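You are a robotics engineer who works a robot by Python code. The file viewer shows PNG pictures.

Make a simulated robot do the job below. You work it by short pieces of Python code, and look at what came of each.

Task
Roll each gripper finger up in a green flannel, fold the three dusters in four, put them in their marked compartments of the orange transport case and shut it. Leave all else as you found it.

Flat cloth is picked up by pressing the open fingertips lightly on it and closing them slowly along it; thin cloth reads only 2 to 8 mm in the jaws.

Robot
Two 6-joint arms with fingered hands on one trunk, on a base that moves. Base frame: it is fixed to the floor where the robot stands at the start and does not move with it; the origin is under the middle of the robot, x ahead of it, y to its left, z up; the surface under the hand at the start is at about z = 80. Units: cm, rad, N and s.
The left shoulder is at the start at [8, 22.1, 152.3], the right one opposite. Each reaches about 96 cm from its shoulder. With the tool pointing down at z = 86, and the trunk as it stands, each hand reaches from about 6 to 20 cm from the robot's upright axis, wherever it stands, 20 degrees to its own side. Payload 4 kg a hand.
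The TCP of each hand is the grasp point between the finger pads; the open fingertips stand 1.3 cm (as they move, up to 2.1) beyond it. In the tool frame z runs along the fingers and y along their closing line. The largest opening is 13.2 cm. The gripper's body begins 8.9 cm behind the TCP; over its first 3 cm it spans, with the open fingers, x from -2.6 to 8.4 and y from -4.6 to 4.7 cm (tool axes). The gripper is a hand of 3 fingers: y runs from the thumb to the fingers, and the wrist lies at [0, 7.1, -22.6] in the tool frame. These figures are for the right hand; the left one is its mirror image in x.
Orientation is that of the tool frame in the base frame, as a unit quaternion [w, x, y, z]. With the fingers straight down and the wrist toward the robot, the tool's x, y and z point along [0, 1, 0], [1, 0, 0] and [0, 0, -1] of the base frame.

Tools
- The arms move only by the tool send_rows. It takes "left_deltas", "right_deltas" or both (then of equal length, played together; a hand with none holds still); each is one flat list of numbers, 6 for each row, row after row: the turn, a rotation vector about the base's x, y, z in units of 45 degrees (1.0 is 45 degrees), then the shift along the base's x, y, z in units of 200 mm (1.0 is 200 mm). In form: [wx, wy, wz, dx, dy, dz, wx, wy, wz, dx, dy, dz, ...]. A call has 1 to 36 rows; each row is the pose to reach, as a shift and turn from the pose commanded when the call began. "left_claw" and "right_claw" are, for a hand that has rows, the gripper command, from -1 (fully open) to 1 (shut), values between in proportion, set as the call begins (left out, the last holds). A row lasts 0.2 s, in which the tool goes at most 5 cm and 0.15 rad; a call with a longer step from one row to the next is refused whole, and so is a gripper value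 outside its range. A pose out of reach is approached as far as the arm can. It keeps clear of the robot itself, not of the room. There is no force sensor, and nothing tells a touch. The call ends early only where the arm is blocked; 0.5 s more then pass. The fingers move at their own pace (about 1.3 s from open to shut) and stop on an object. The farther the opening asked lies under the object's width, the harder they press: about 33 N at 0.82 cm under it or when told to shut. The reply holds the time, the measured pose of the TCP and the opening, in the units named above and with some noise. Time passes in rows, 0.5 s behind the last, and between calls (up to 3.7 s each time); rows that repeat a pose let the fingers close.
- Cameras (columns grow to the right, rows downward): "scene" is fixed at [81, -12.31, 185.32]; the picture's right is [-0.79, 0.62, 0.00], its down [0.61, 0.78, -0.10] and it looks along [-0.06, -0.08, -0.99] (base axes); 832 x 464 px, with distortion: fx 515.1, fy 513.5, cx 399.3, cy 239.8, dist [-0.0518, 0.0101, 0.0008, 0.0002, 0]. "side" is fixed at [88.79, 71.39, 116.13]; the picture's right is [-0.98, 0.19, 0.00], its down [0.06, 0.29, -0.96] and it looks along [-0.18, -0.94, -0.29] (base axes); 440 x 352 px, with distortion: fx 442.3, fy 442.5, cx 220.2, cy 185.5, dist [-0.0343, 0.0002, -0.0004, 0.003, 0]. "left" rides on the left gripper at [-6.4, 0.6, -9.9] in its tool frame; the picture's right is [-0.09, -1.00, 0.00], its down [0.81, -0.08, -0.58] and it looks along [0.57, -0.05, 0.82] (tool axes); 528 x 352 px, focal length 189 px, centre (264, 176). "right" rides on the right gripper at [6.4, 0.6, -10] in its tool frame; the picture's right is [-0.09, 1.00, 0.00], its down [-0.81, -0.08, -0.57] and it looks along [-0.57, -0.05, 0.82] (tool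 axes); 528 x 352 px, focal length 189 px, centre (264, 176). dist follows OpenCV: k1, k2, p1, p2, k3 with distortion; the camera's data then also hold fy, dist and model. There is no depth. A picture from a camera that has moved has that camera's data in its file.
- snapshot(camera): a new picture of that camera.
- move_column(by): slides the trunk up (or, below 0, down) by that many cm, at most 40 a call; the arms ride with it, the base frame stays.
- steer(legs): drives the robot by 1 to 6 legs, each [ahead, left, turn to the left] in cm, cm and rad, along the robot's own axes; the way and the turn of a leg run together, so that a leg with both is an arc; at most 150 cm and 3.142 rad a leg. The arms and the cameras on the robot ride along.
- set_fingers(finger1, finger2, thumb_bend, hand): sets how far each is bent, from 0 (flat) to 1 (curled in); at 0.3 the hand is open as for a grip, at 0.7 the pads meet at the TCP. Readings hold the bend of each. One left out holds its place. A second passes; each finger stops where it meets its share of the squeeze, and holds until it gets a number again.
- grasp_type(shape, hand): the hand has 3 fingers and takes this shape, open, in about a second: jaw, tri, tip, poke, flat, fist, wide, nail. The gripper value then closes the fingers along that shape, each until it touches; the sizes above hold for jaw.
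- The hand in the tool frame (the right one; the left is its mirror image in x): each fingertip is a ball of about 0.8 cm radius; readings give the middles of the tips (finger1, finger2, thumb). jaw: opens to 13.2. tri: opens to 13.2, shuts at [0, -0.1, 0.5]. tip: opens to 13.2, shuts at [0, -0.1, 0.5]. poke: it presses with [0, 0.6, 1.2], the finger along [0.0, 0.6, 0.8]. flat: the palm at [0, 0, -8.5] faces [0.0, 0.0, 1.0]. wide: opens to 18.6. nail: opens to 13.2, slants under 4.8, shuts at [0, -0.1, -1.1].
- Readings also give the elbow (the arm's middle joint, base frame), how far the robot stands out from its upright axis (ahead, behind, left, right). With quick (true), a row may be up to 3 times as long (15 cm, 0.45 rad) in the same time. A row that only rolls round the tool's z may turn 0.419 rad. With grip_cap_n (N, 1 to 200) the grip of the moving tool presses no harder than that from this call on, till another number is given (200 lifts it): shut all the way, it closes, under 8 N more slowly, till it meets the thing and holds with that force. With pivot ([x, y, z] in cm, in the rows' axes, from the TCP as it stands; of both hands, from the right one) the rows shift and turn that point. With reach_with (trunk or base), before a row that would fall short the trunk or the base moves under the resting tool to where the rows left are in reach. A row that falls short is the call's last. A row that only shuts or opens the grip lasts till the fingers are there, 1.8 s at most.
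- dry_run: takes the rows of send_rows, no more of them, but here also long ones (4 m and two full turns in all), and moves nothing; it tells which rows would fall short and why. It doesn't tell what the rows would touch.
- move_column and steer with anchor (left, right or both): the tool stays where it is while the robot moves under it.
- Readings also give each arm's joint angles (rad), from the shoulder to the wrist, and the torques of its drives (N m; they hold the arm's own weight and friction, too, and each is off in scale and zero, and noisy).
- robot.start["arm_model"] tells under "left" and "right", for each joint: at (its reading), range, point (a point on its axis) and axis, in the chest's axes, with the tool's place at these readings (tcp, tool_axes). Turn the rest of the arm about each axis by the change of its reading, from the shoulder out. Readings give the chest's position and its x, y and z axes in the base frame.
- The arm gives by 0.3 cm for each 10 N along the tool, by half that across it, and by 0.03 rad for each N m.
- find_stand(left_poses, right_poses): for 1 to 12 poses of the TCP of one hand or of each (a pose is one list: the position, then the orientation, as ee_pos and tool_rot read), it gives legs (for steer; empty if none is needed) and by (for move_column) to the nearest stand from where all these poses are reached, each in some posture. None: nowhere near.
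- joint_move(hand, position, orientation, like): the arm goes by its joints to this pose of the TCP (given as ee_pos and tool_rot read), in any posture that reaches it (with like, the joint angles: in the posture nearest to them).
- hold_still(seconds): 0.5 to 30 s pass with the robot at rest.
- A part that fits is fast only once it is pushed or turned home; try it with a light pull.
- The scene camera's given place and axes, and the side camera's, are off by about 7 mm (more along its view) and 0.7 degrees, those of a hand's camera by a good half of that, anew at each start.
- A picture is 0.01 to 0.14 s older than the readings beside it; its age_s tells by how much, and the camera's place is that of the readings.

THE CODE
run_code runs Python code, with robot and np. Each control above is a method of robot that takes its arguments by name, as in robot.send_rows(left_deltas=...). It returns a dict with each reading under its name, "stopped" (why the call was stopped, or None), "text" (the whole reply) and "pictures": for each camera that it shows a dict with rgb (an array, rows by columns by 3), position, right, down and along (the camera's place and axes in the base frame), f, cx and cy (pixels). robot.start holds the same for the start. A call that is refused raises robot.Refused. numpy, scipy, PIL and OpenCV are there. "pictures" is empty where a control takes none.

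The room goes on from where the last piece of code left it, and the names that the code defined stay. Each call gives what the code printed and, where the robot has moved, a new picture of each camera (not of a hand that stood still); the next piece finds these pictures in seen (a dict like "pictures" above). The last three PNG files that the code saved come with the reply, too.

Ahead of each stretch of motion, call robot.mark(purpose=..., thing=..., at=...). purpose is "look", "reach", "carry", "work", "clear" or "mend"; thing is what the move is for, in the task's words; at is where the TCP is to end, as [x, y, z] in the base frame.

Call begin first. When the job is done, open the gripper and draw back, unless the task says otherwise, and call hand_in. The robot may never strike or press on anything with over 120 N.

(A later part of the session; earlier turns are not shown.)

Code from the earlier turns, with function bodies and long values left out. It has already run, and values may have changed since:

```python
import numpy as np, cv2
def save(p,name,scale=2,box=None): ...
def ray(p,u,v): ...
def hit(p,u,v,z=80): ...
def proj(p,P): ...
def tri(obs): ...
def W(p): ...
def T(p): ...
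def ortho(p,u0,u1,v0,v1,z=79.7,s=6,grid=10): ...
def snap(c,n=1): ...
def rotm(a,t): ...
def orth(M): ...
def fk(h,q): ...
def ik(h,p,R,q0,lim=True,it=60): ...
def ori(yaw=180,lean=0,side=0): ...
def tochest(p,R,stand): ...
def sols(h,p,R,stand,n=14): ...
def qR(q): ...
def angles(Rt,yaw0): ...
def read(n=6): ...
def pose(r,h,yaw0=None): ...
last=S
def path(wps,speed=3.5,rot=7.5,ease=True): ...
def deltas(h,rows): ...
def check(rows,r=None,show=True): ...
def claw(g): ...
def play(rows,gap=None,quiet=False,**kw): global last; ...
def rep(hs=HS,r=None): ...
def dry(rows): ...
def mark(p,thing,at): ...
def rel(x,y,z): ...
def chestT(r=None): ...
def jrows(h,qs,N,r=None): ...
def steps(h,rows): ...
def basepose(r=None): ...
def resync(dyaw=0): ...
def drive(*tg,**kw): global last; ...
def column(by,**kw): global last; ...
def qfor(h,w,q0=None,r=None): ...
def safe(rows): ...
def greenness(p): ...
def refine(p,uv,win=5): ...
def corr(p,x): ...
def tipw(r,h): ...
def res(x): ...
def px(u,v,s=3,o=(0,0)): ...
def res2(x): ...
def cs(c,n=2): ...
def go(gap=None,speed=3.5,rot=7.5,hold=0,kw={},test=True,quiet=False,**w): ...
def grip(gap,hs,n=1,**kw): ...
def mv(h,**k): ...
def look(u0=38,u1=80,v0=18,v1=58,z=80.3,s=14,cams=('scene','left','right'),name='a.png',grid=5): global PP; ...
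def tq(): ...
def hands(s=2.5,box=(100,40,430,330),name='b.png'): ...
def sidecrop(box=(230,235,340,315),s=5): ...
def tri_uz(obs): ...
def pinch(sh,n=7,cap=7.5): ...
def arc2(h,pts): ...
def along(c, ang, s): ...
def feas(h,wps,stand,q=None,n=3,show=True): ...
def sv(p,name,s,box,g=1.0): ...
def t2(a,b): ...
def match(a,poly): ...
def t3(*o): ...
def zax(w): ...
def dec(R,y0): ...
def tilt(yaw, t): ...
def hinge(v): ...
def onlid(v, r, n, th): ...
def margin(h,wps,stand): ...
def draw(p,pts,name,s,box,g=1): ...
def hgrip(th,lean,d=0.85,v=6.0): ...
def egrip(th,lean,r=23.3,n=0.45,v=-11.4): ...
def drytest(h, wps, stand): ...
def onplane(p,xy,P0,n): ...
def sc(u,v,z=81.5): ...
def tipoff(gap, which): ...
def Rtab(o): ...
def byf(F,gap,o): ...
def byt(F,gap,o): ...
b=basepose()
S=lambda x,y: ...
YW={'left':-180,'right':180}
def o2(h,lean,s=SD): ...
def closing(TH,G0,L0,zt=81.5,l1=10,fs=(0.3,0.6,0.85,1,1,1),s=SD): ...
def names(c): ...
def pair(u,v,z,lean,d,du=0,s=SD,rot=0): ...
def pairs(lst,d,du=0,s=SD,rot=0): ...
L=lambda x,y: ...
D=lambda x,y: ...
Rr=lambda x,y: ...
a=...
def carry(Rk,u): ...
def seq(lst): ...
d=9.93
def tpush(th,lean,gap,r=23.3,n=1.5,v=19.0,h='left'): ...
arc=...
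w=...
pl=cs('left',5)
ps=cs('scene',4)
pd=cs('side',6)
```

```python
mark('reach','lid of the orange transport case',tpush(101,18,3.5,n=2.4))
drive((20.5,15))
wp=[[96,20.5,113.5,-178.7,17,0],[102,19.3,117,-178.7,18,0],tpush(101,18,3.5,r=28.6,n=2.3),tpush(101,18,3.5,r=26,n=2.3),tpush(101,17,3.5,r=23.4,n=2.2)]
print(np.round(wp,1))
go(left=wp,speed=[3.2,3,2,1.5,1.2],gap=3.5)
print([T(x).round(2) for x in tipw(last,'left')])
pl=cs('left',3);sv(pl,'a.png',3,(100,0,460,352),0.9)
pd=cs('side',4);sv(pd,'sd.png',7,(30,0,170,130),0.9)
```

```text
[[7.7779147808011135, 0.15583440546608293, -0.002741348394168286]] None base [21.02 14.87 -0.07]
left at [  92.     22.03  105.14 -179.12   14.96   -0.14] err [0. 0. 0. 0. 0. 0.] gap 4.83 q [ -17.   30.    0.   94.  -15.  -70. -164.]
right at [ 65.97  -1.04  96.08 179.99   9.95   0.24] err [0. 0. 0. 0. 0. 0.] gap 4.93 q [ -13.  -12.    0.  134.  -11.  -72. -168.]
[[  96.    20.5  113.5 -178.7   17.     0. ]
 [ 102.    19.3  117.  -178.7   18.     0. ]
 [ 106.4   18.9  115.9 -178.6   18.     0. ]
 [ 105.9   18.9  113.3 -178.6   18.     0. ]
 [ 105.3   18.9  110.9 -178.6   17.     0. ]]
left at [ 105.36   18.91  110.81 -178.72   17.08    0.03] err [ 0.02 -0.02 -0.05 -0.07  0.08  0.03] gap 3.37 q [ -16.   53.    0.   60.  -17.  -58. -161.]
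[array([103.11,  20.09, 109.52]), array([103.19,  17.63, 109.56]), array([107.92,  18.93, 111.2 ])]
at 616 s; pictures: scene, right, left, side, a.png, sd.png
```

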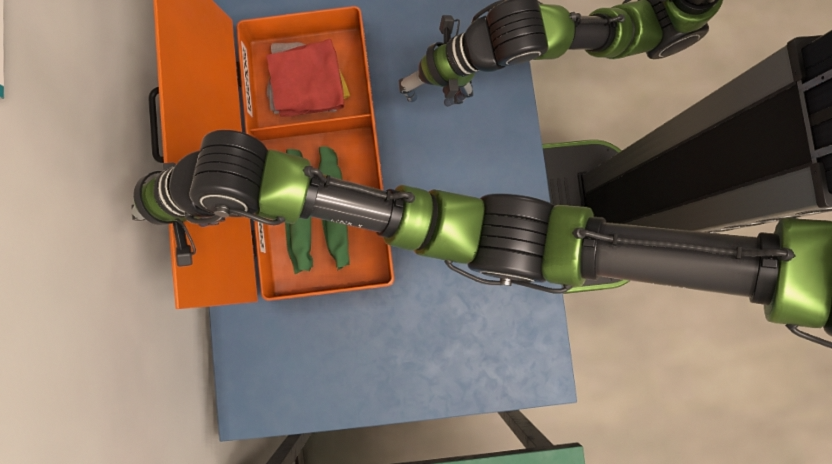

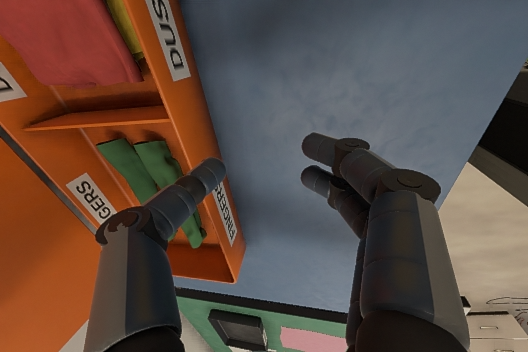

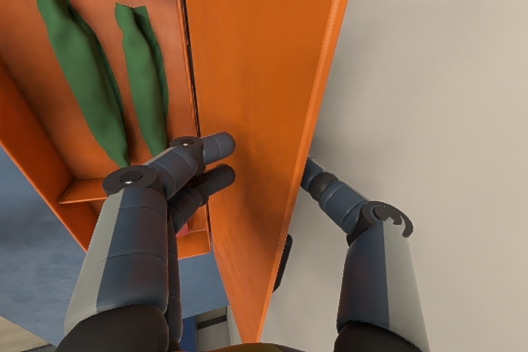

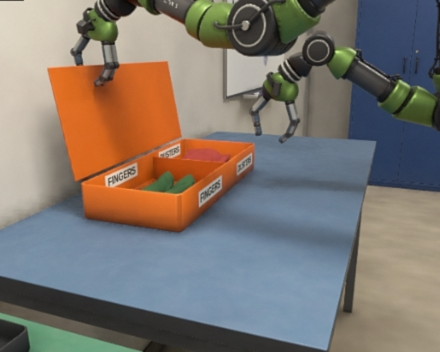

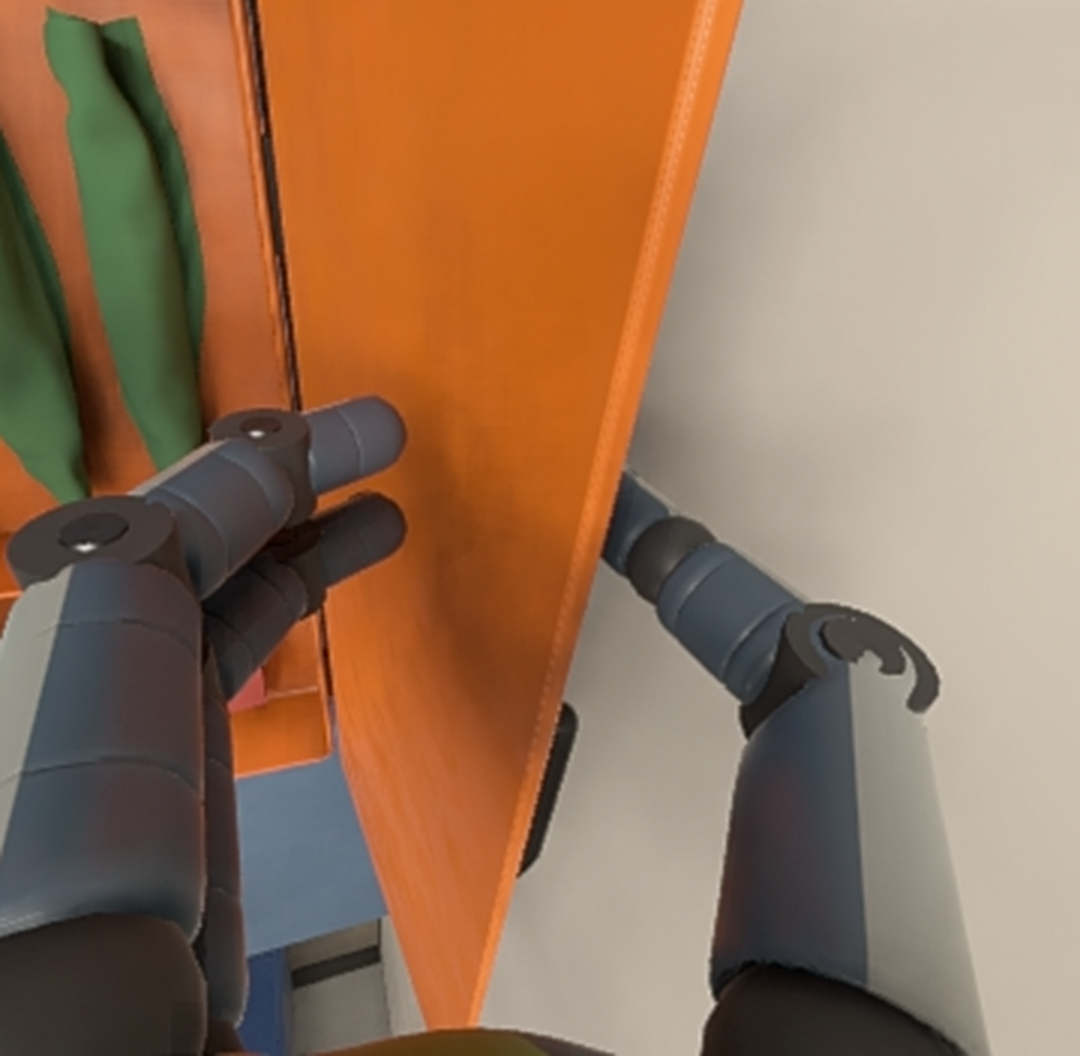

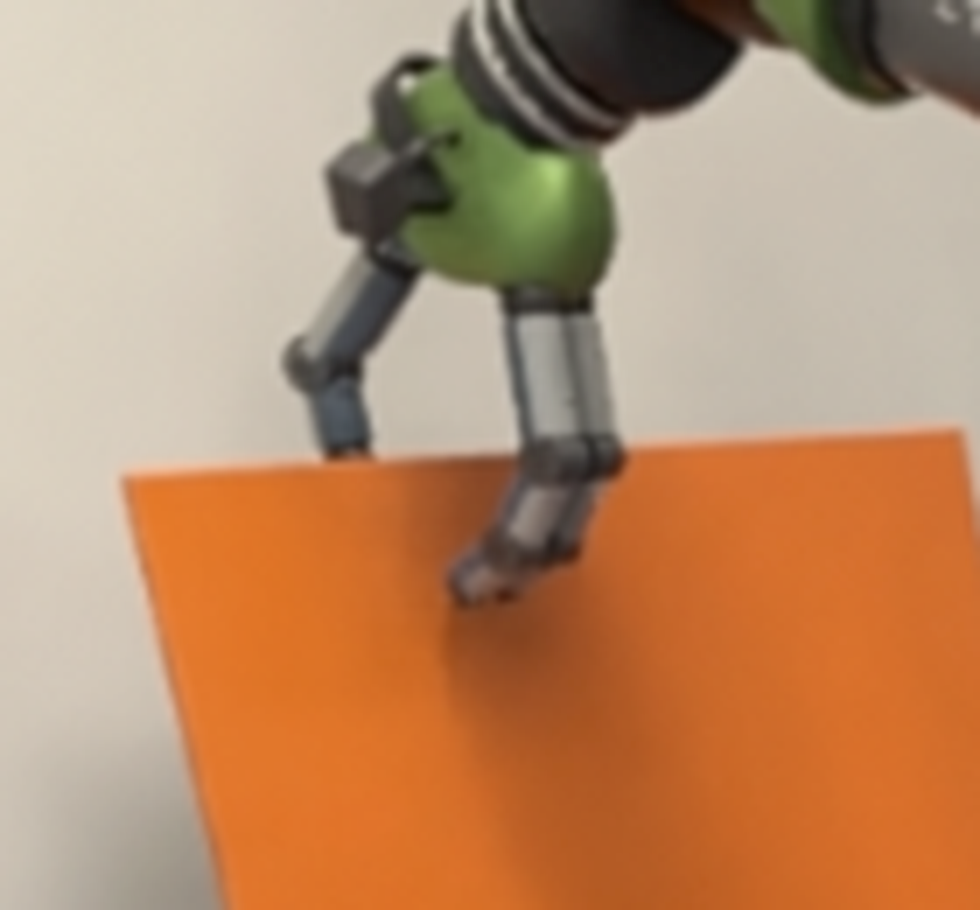

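```python
mark('work','lid of the orange transport case',tpush(0,16,3.5,n=1.3))
wp=[tpush(t_,l_,3.5,r=23.3,n=1.35) for t_,l_ in [(100,17),(92,19),(82,23),(72,27),(62,30),(52,33),(42,34)]]
go(left=wp,speed=[0.7,1.5,2,2,2,2,2]);tq()
print([T(x).round(2) for x in tipw(last,'left')])
pl=cs('left',3);sv(pl,'a.png',3,(100,0,460,352),0.9)
pd=cs('side',4);draw(pd,[onlid(v_,25.35,0,42) for v_ in (32,19,-23)],'sd.png',5,(50,30,290,240),0.9)
```

```text
left at [  82.46   19.03  104.12 -178.81   33.97    0.44] err [-0.07  0.09 -0.02 -0.16 -0.03  0.44] gap 3.53 q [ -27.    8.    0.  116.  -33.  -56. -151.]
tq [ 0.74  7.81 -0.08 13.17 -0.13  1.41  0.25] [-1.08  5.42 -0.37  4.6  -0.13  0.57  0.11]
tips [-1.2   2.46  0.56  1.22  2.53  0.53 -0.02 -2.73  0.4 ] [ 1.2   3.26  0.39 -1.19  3.24  0.5   0.02 -3.35  0.4 ]
[array([ 80.71,  20.16, 102.26]), array([ 80.68,  17.74, 102.29]), array([ 84.95,  19.11, 105.31])]
at 620 s; pictures: scene, left, side, a.png, sd.png
```

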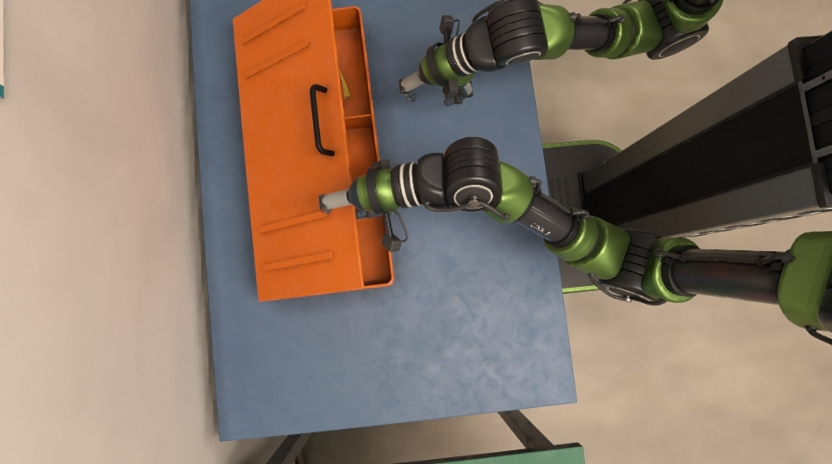

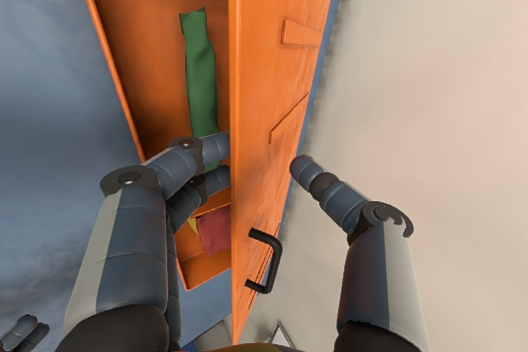

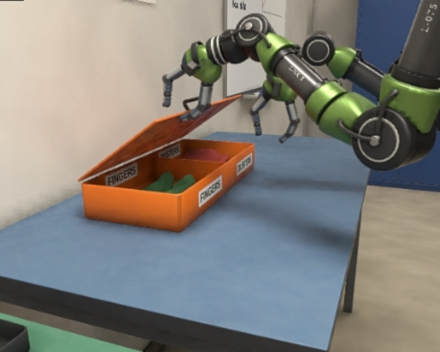

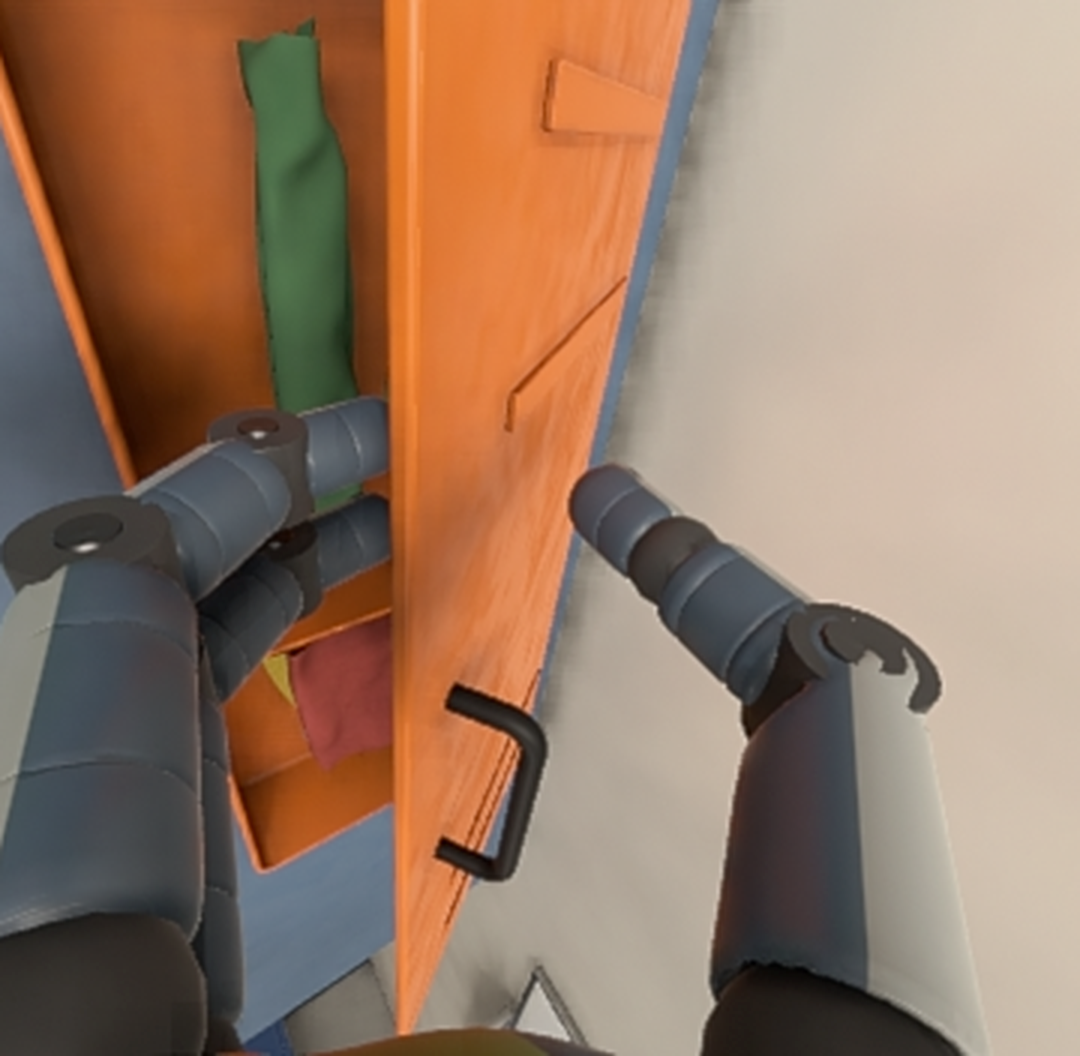

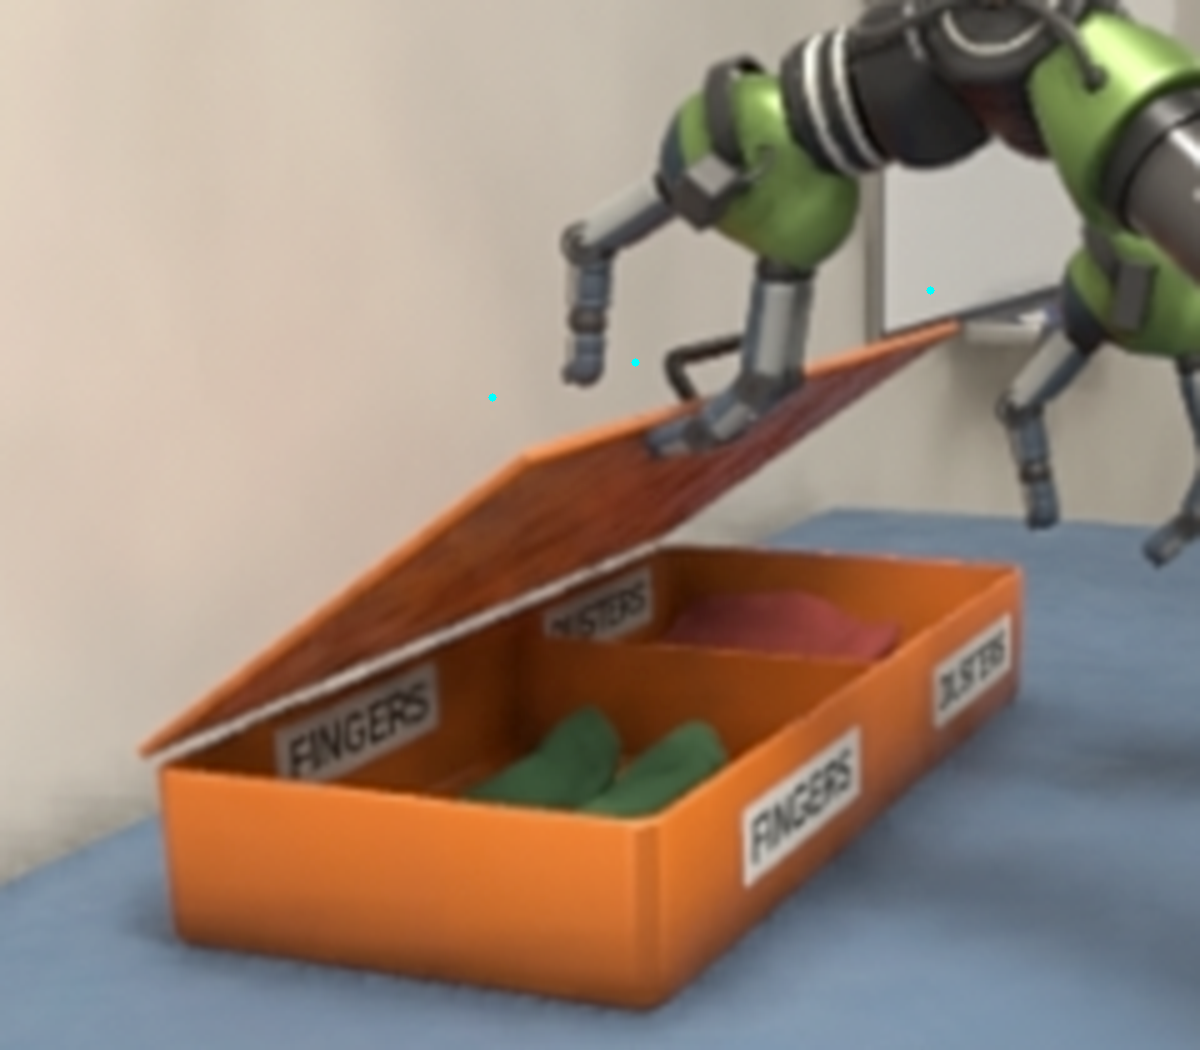

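```python
def fhold(th,lean,r=24.0,v=19.0):return byf(onlid(v,r,-0.8,th),3.5,[-178.65,lean,0.])
wp=[fhold(33,36,24.4),fhold(26,41,24.1),fhold(18,46),fhold(10,48),fhold(5.2,48,24.2)]
print(np.round(wp,2));check(path({'left':wp},[1,1.5,1.6,1.5,0.8]))
go(left=wp,speed=[1,1.5,1.6,1.5,0.8],hold=1);tq()
print([T(x).round(2) for x in tipw(last,'left')])
pl=cs('left',3);sv(pl,'a.png',3,(100,0,460,352),0.9)
pd=cs('side',4);sv(pd,'sd.png',6,(70,100,280,240),0.9)
pr=cs('right',3);sv(pr,'b.png',3,(0,0,400,352),0.7)
```

```text
[[  82.23   19.06  103.22 -178.65   36.      0.  ]
 [  80.94   19.06  100.6  -178.65   41.      0.  ]
 [  79.7    19.06   97.54 -178.65   46.      0.  ]
 [  78.92   19.06   94.31 -178.65   48.      0.  ]
 [  78.52   19.06   92.33 -178.65   48.      0.  ]]
left 11 rows; err 0.01 at 9 qmin [ -33.   -7.    0.  103.  -77.  -54. -149.] qmax [ -27.    7.    0.  114.  -34.  -34. -103.] maxstep 8.0 elbow zmin 102.4 wrist umax 63.7
left at [  78.46   19.03   92.21 -178.86   48.03    0.41] err [-0.06 -0.03 -0.12 -0.21  0.03  0.41] gap 3.47 q [ -33.   -7.    0.  103.  -78.  -34. -102.]
tq [ 0.75  4.47 -0.05 13.74 -0.37  0.8   0.32] [-1.16  4.91 -0.41  4.75 -0.15  0.55  0.11]
tips [-1.2   2.46  0.56  1.19  2.55  0.51 -0.02 -2.73  0.4 ] [ 1.2   3.26  0.39 -1.19  3.24  0.5   0.02 -3.35  0.4 ]
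[array([77.22, 20.17, 89.98]), array([77.15, 17.77, 90.  ]), array([80.58, 19.12, 93.97])]
at 623 s; pictures: scene, left, side, a.png, sd.png, b.png
```

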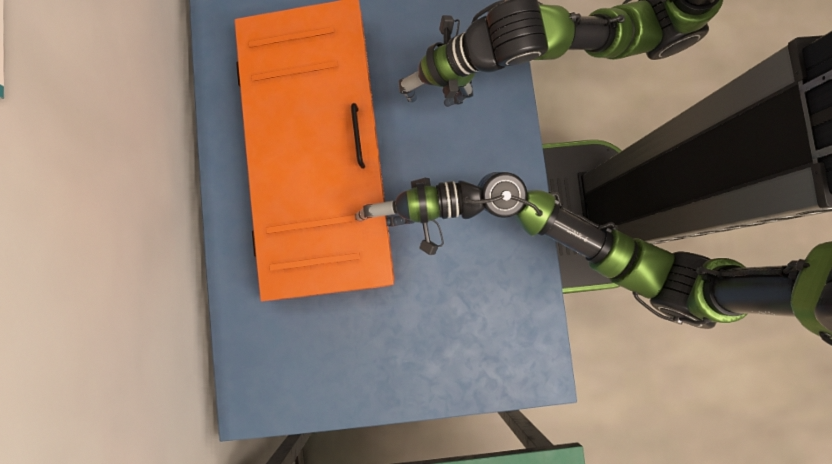

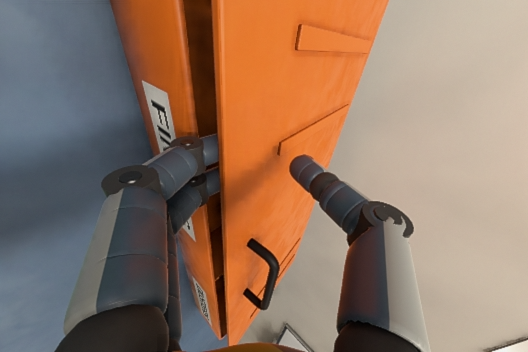

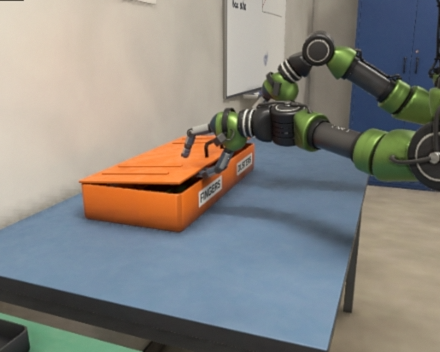

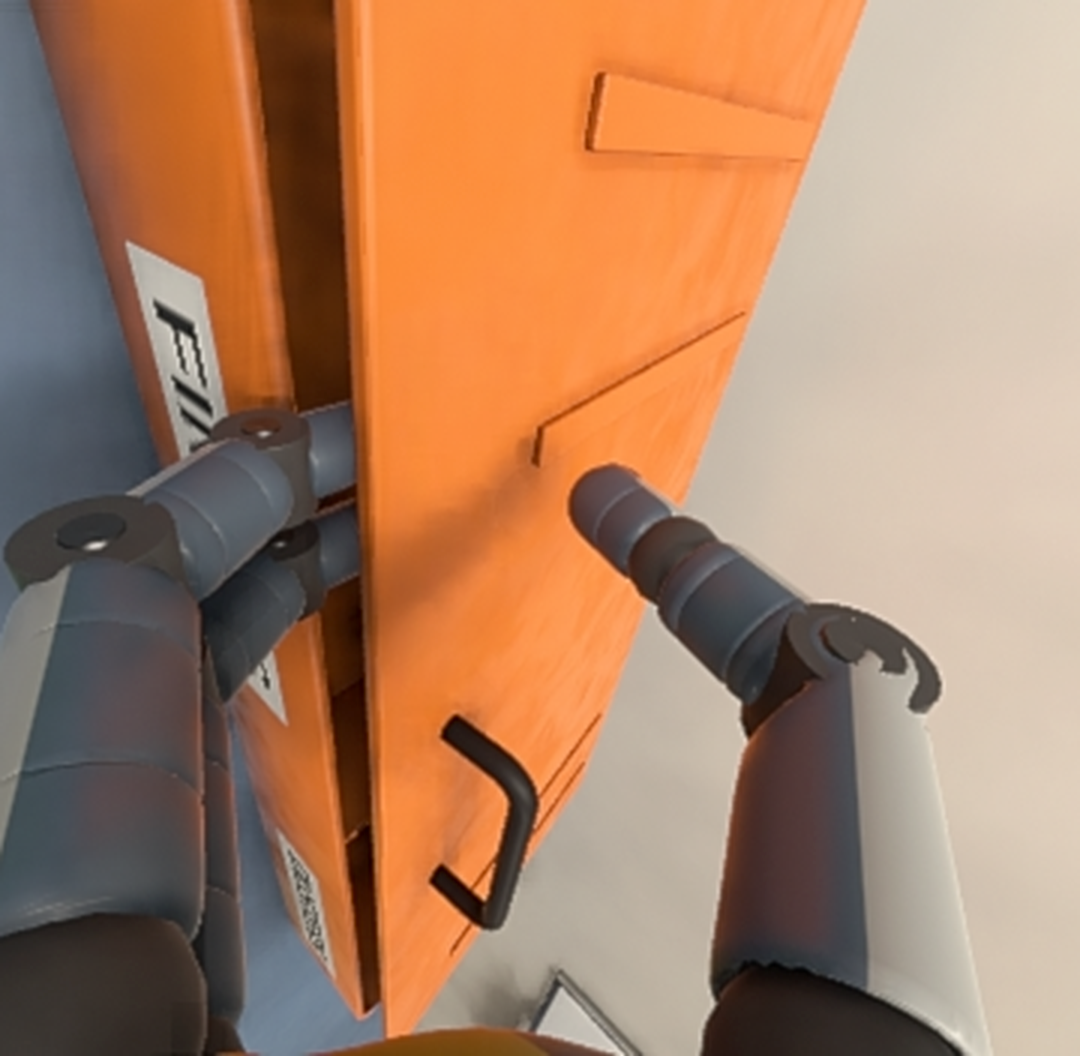

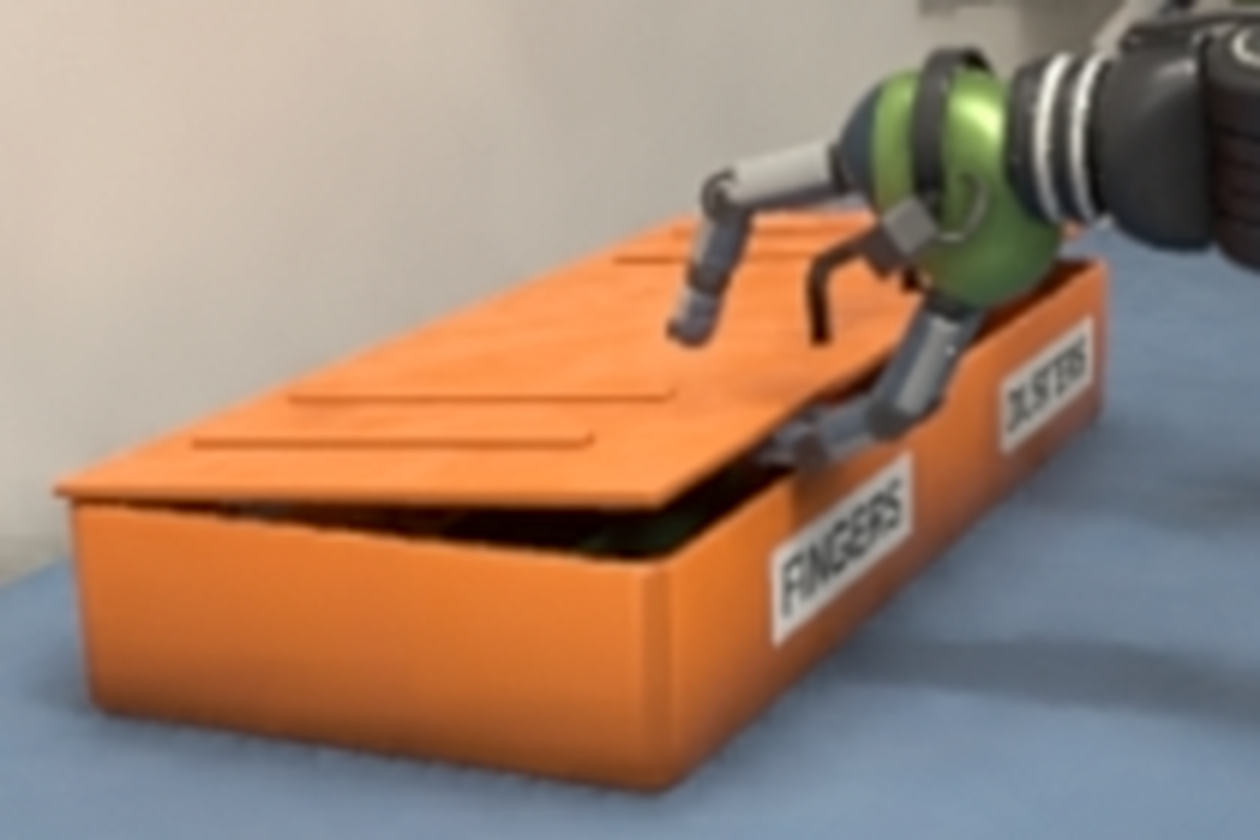

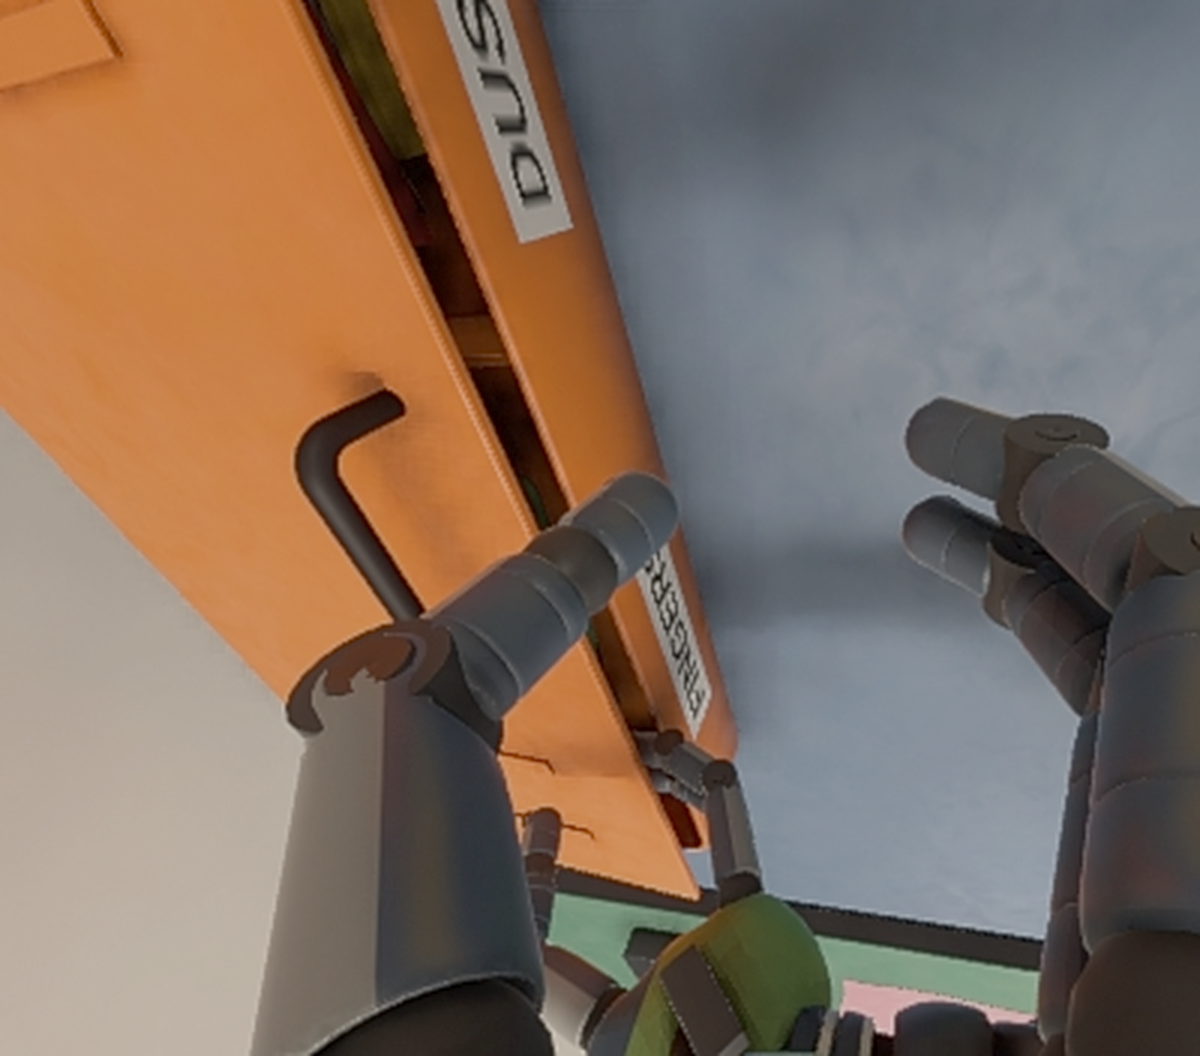

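```python
o=[-178.65,48,0]
wp=[byf([76.4,19,89.85],3.5,o),byf([75.6,19,89.45],3.5,o),byf([75.0,19,89.2],3.5,o),byf([73,19,89.4],3.5,o)]
go(left=wp,speed=[0.4,0.35,0.35,1.0],hold=1)
pl=cs('left',4);sv(pl,'a.png',3,(100,0,460,352),0.9)
pd=cs('side',6);sv(pd,'sd.png',6,(70,100,280,240),0.9)
pr=cs('right',4);sv(pr,'b.png',3,(0,0,400,352),0.7)
```

```text
left at [  74.36   19.09   91.6  -178.86   48.03    0.41] err [ 0.02  0.03 -0.03 -0.21  0.03  0.41] gap 3.44 q [-37. -12.   0. 107. -81. -38. -99.]
at 625 s; pictures: scene, left, side, a.png, sd.png, b.png
```

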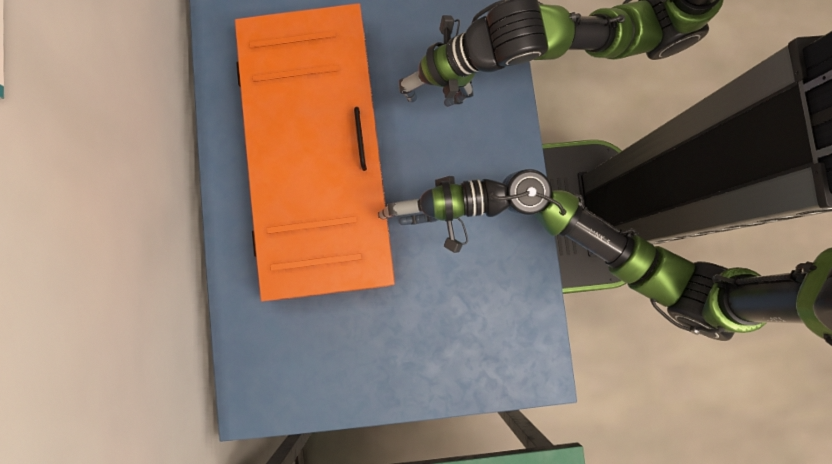

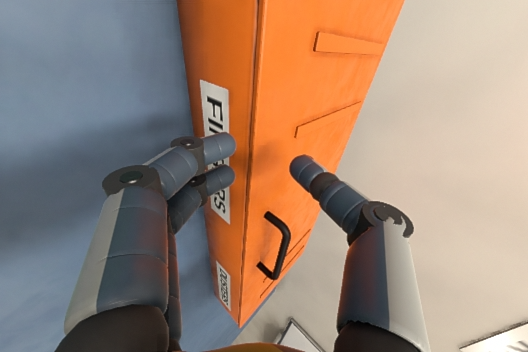

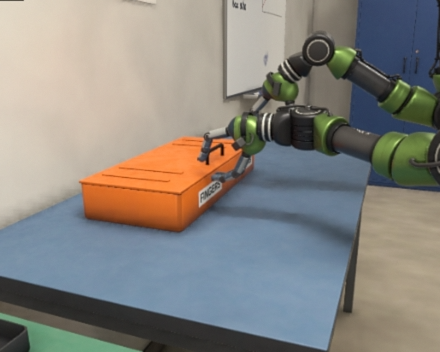

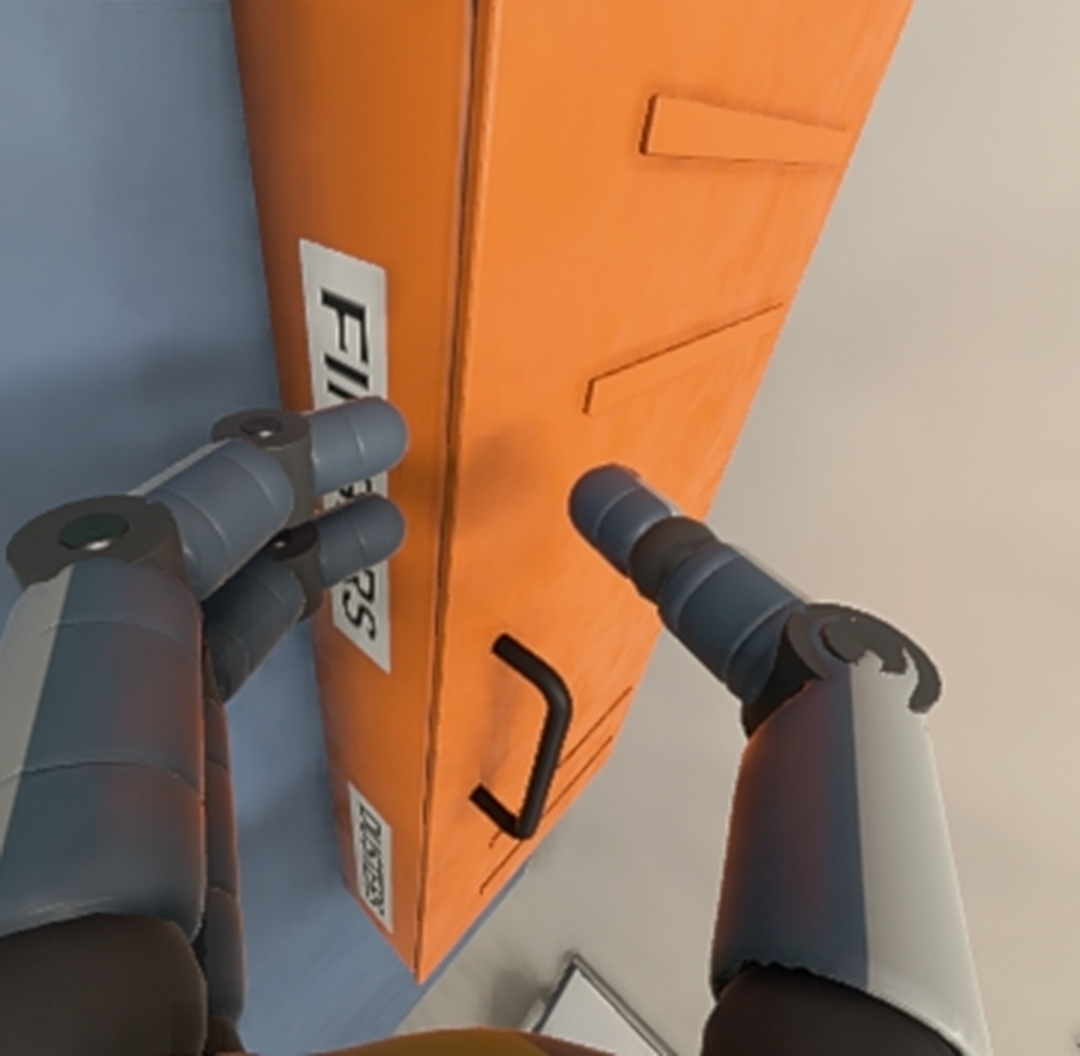

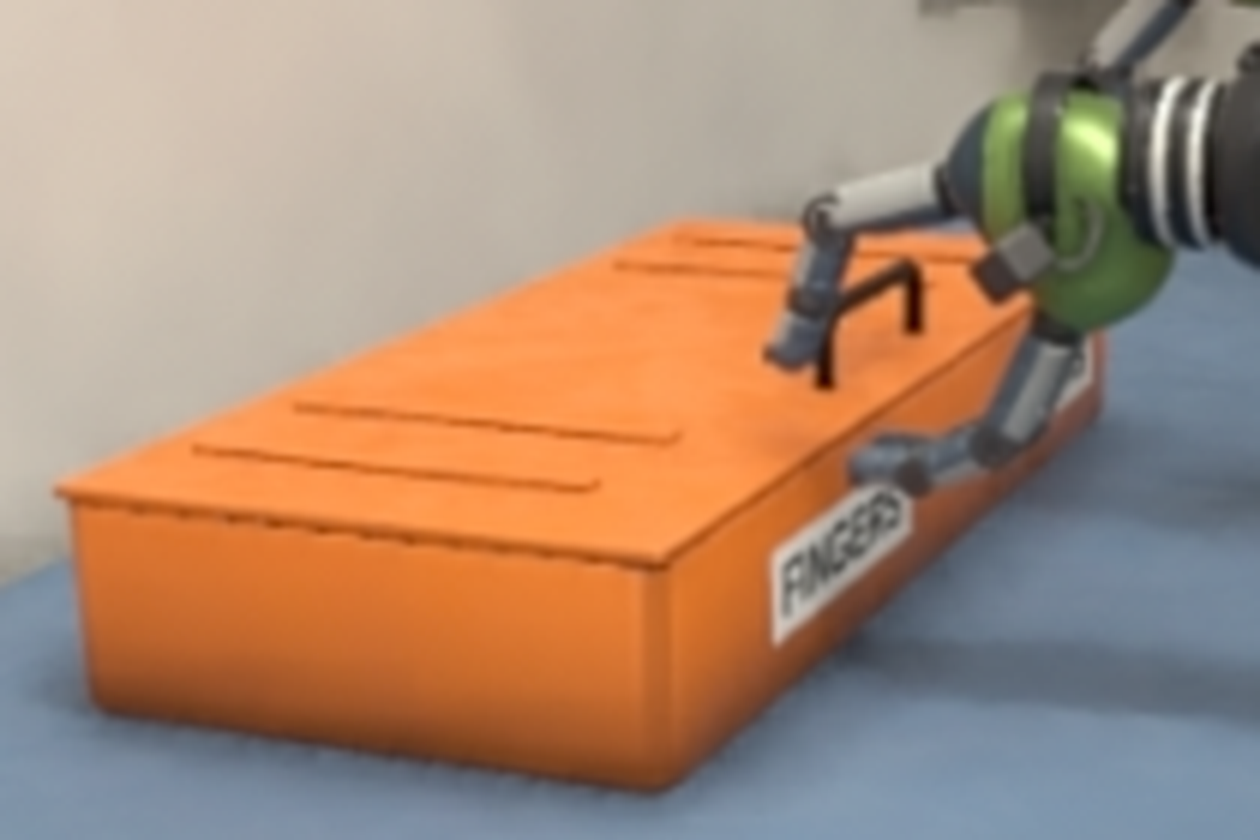

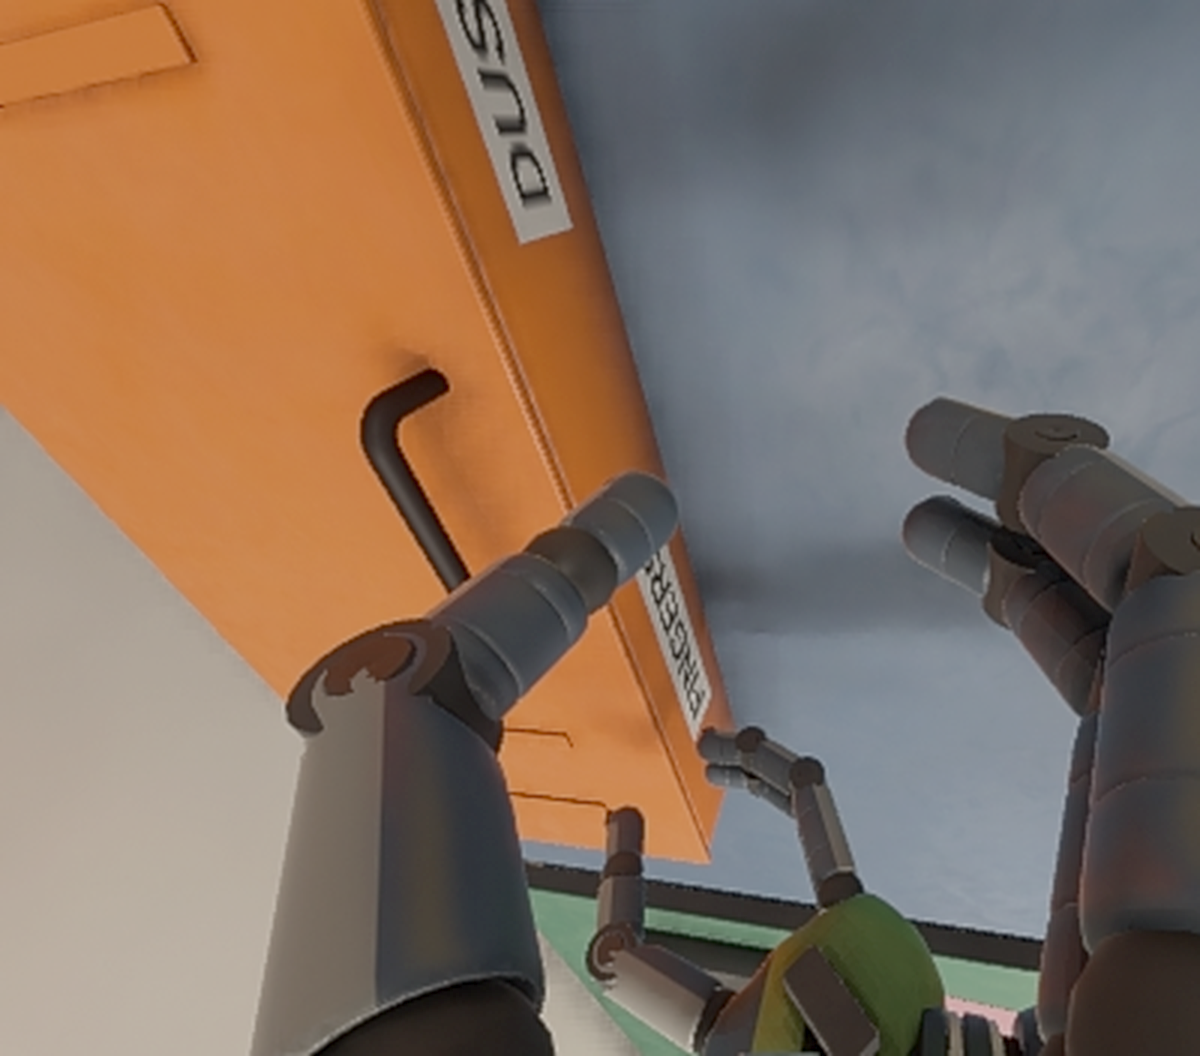

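```python
mark('clear','orange transport case',[60,22,98])
w={'left':[[69,20,95,-179,38,0],[60,22,98,-180,20,0]],'right':[[63,-4,97,180,14,0],[60,-8,98,180,20,0]]}
check(path(w,3))
go(**w,speed=3,gap=13.2,kw={'grip_cap_n':200})
s0=robot.start['pictures'];ps=snap('scene',4);pd=snap('side',4)
a=np.hstack([s0['scene']['rgb'][0:330,200:430],ps['rgb'][0:330,200:430],np.clip(3*np.abs(s0['scene']['rgb'].astype(int)-ps['rgb'])[0:330,200:430],0,255).astype(np.uint8)]);save(a,'a.png',2.2)
b=np.hstack([s0['side']['rgb'][110:250,70:270],pd['rgb'][110:250,70:270]]);save(b,'b.png',4)
```

```text
left 7 rows; err 0.01 at 1 qmin [ -41.  -19.    0.  109.  -75.  -71. -142.] qmax [ -37.  -13.    0.  138.  -37.  -40. -105.] maxstep 11.0 elbow zmin 102.8 wrist umax 52.1
right 7 rows; err 6.46 at 6 qmin [ -12.  -29.    0.  134.  -10.  -71. -172.] qmax [   3.  -14.    0.  145.    4.  -56. -169.] maxstep 3.0 elbow zmin 102.9 wrist umax 54.1
wrist dist min 25.1
right hand would fall short: row 4, 5, 6, 7 (row 4: joint 6 at its end (1 is at the shoulder); short by 0.9 cm and 0.017 rad; the last pose is in reach with the trunk moved by 15.0 cm; with reach_with the robot looks for a place from which the rows are in reach)
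left fingertips at the last pose, as now bent (base frame): [[61.3, -11.3, 96.6], [60.0, -13.3, 96.6], [64.7, -14.9, 98.5]]
right fingertips at the last pose, as now bent (base frame): [[43.5, -38.3, 96.4], [44.8, -36.2, 96.4], [49.3, -40.5, 98.7]]
left 7 rows; err 0.01 at 1 qmin [ -41.  -19.    0.  109.  -75.  -71. -142.] qmax [ -37.  -13.    0.  138.  -37.  -40. -105.] maxstep 11.0 elbow zmin 102.8 wrist umax 52.1
right 7 rows; err 6.46 at 6 qmin [ -12.  -29.    0.  134.  -10.  -71. -172.] qmax [   3.  -14.    0.  145.    4.  -56. -169.] maxstep 3.0 elbow zmin 102.9 wrist umax 54.1
wrist dist min 25.1
Traceback (most recent call last):
  File "code212", line 5, in <module>
    go(**w,speed=3,gap=13.2,kw={'grip_cap_n':200})
    ~~^^^^^^^^^^^^^^^^^^^^^^^^^^^^^^^^^^^^^^^^^^^^
  File "code17", line 7, in go
    if not safe(rows):check(rows);raise RuntimeError('not reachable')
                                  ^^^^^^^^^^^^^^^^^^^^^^^^^^^^^^^^^^^
RuntimeError: not reachable
at 625 s; pictures: scene, side
```

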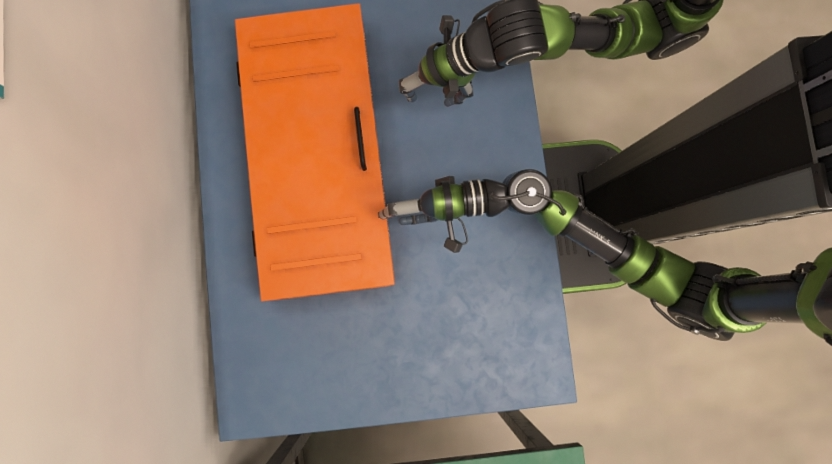

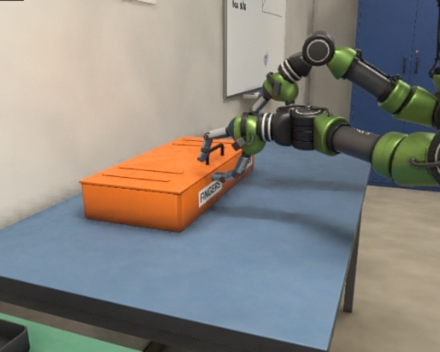

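```python
w={'left':[[69,20,95,-179,38,0],[61,22,98,-180,20,0]],'right':[[63.5,-1,96.5,178,11,0],[60.5,-1,97,175,12,0]]}
go(**w,speed=3,gap=13.2,kw={'grip_cap_n':200})
s0=robot.start['pictures'];ps=snap('scene',4);pd=snap('side',4)
a=np.hstack([s0['scene']['rgb'][0:330,200:430],ps['rgb'][0:330,200:430],np.clip(3*np.abs(s0['scene']['rgb'].astype(int)-ps['rgb'])[0:330,200:430],0,255).astype(np.uint8)]);save(a,'a.png',2.2)
b=np.hstack([s0['side']['rgb'][110:250,70:270],pd['rgb'][110:250,70:270]]);save(b,'b.png',4)
c=np.vstack([s0['scene']['rgb'],ps['rgb']]);save(c,'c.png',1.2)
```

```text
left at [  61.02   22.01   97.9  -179.75   19.8    -0.18] err [ 0.02  0.01 -0.1   0.25 -0.2  -0.18] gap 13.15 q [ -40.  -19.    0.  138.  -36.  -71. -143.]
right at [ 60.47  -0.79  96.94 175.05  11.99   0.17] err [-0.03  0.21 -0.06  0.05 -0.01  0.17] gap 13.11 q [ -19.  -22.    0.  142.  -19.  -71. -158.]
at 628 s; pictures: scene, right, left, side, a.png, b.png, c.png
```

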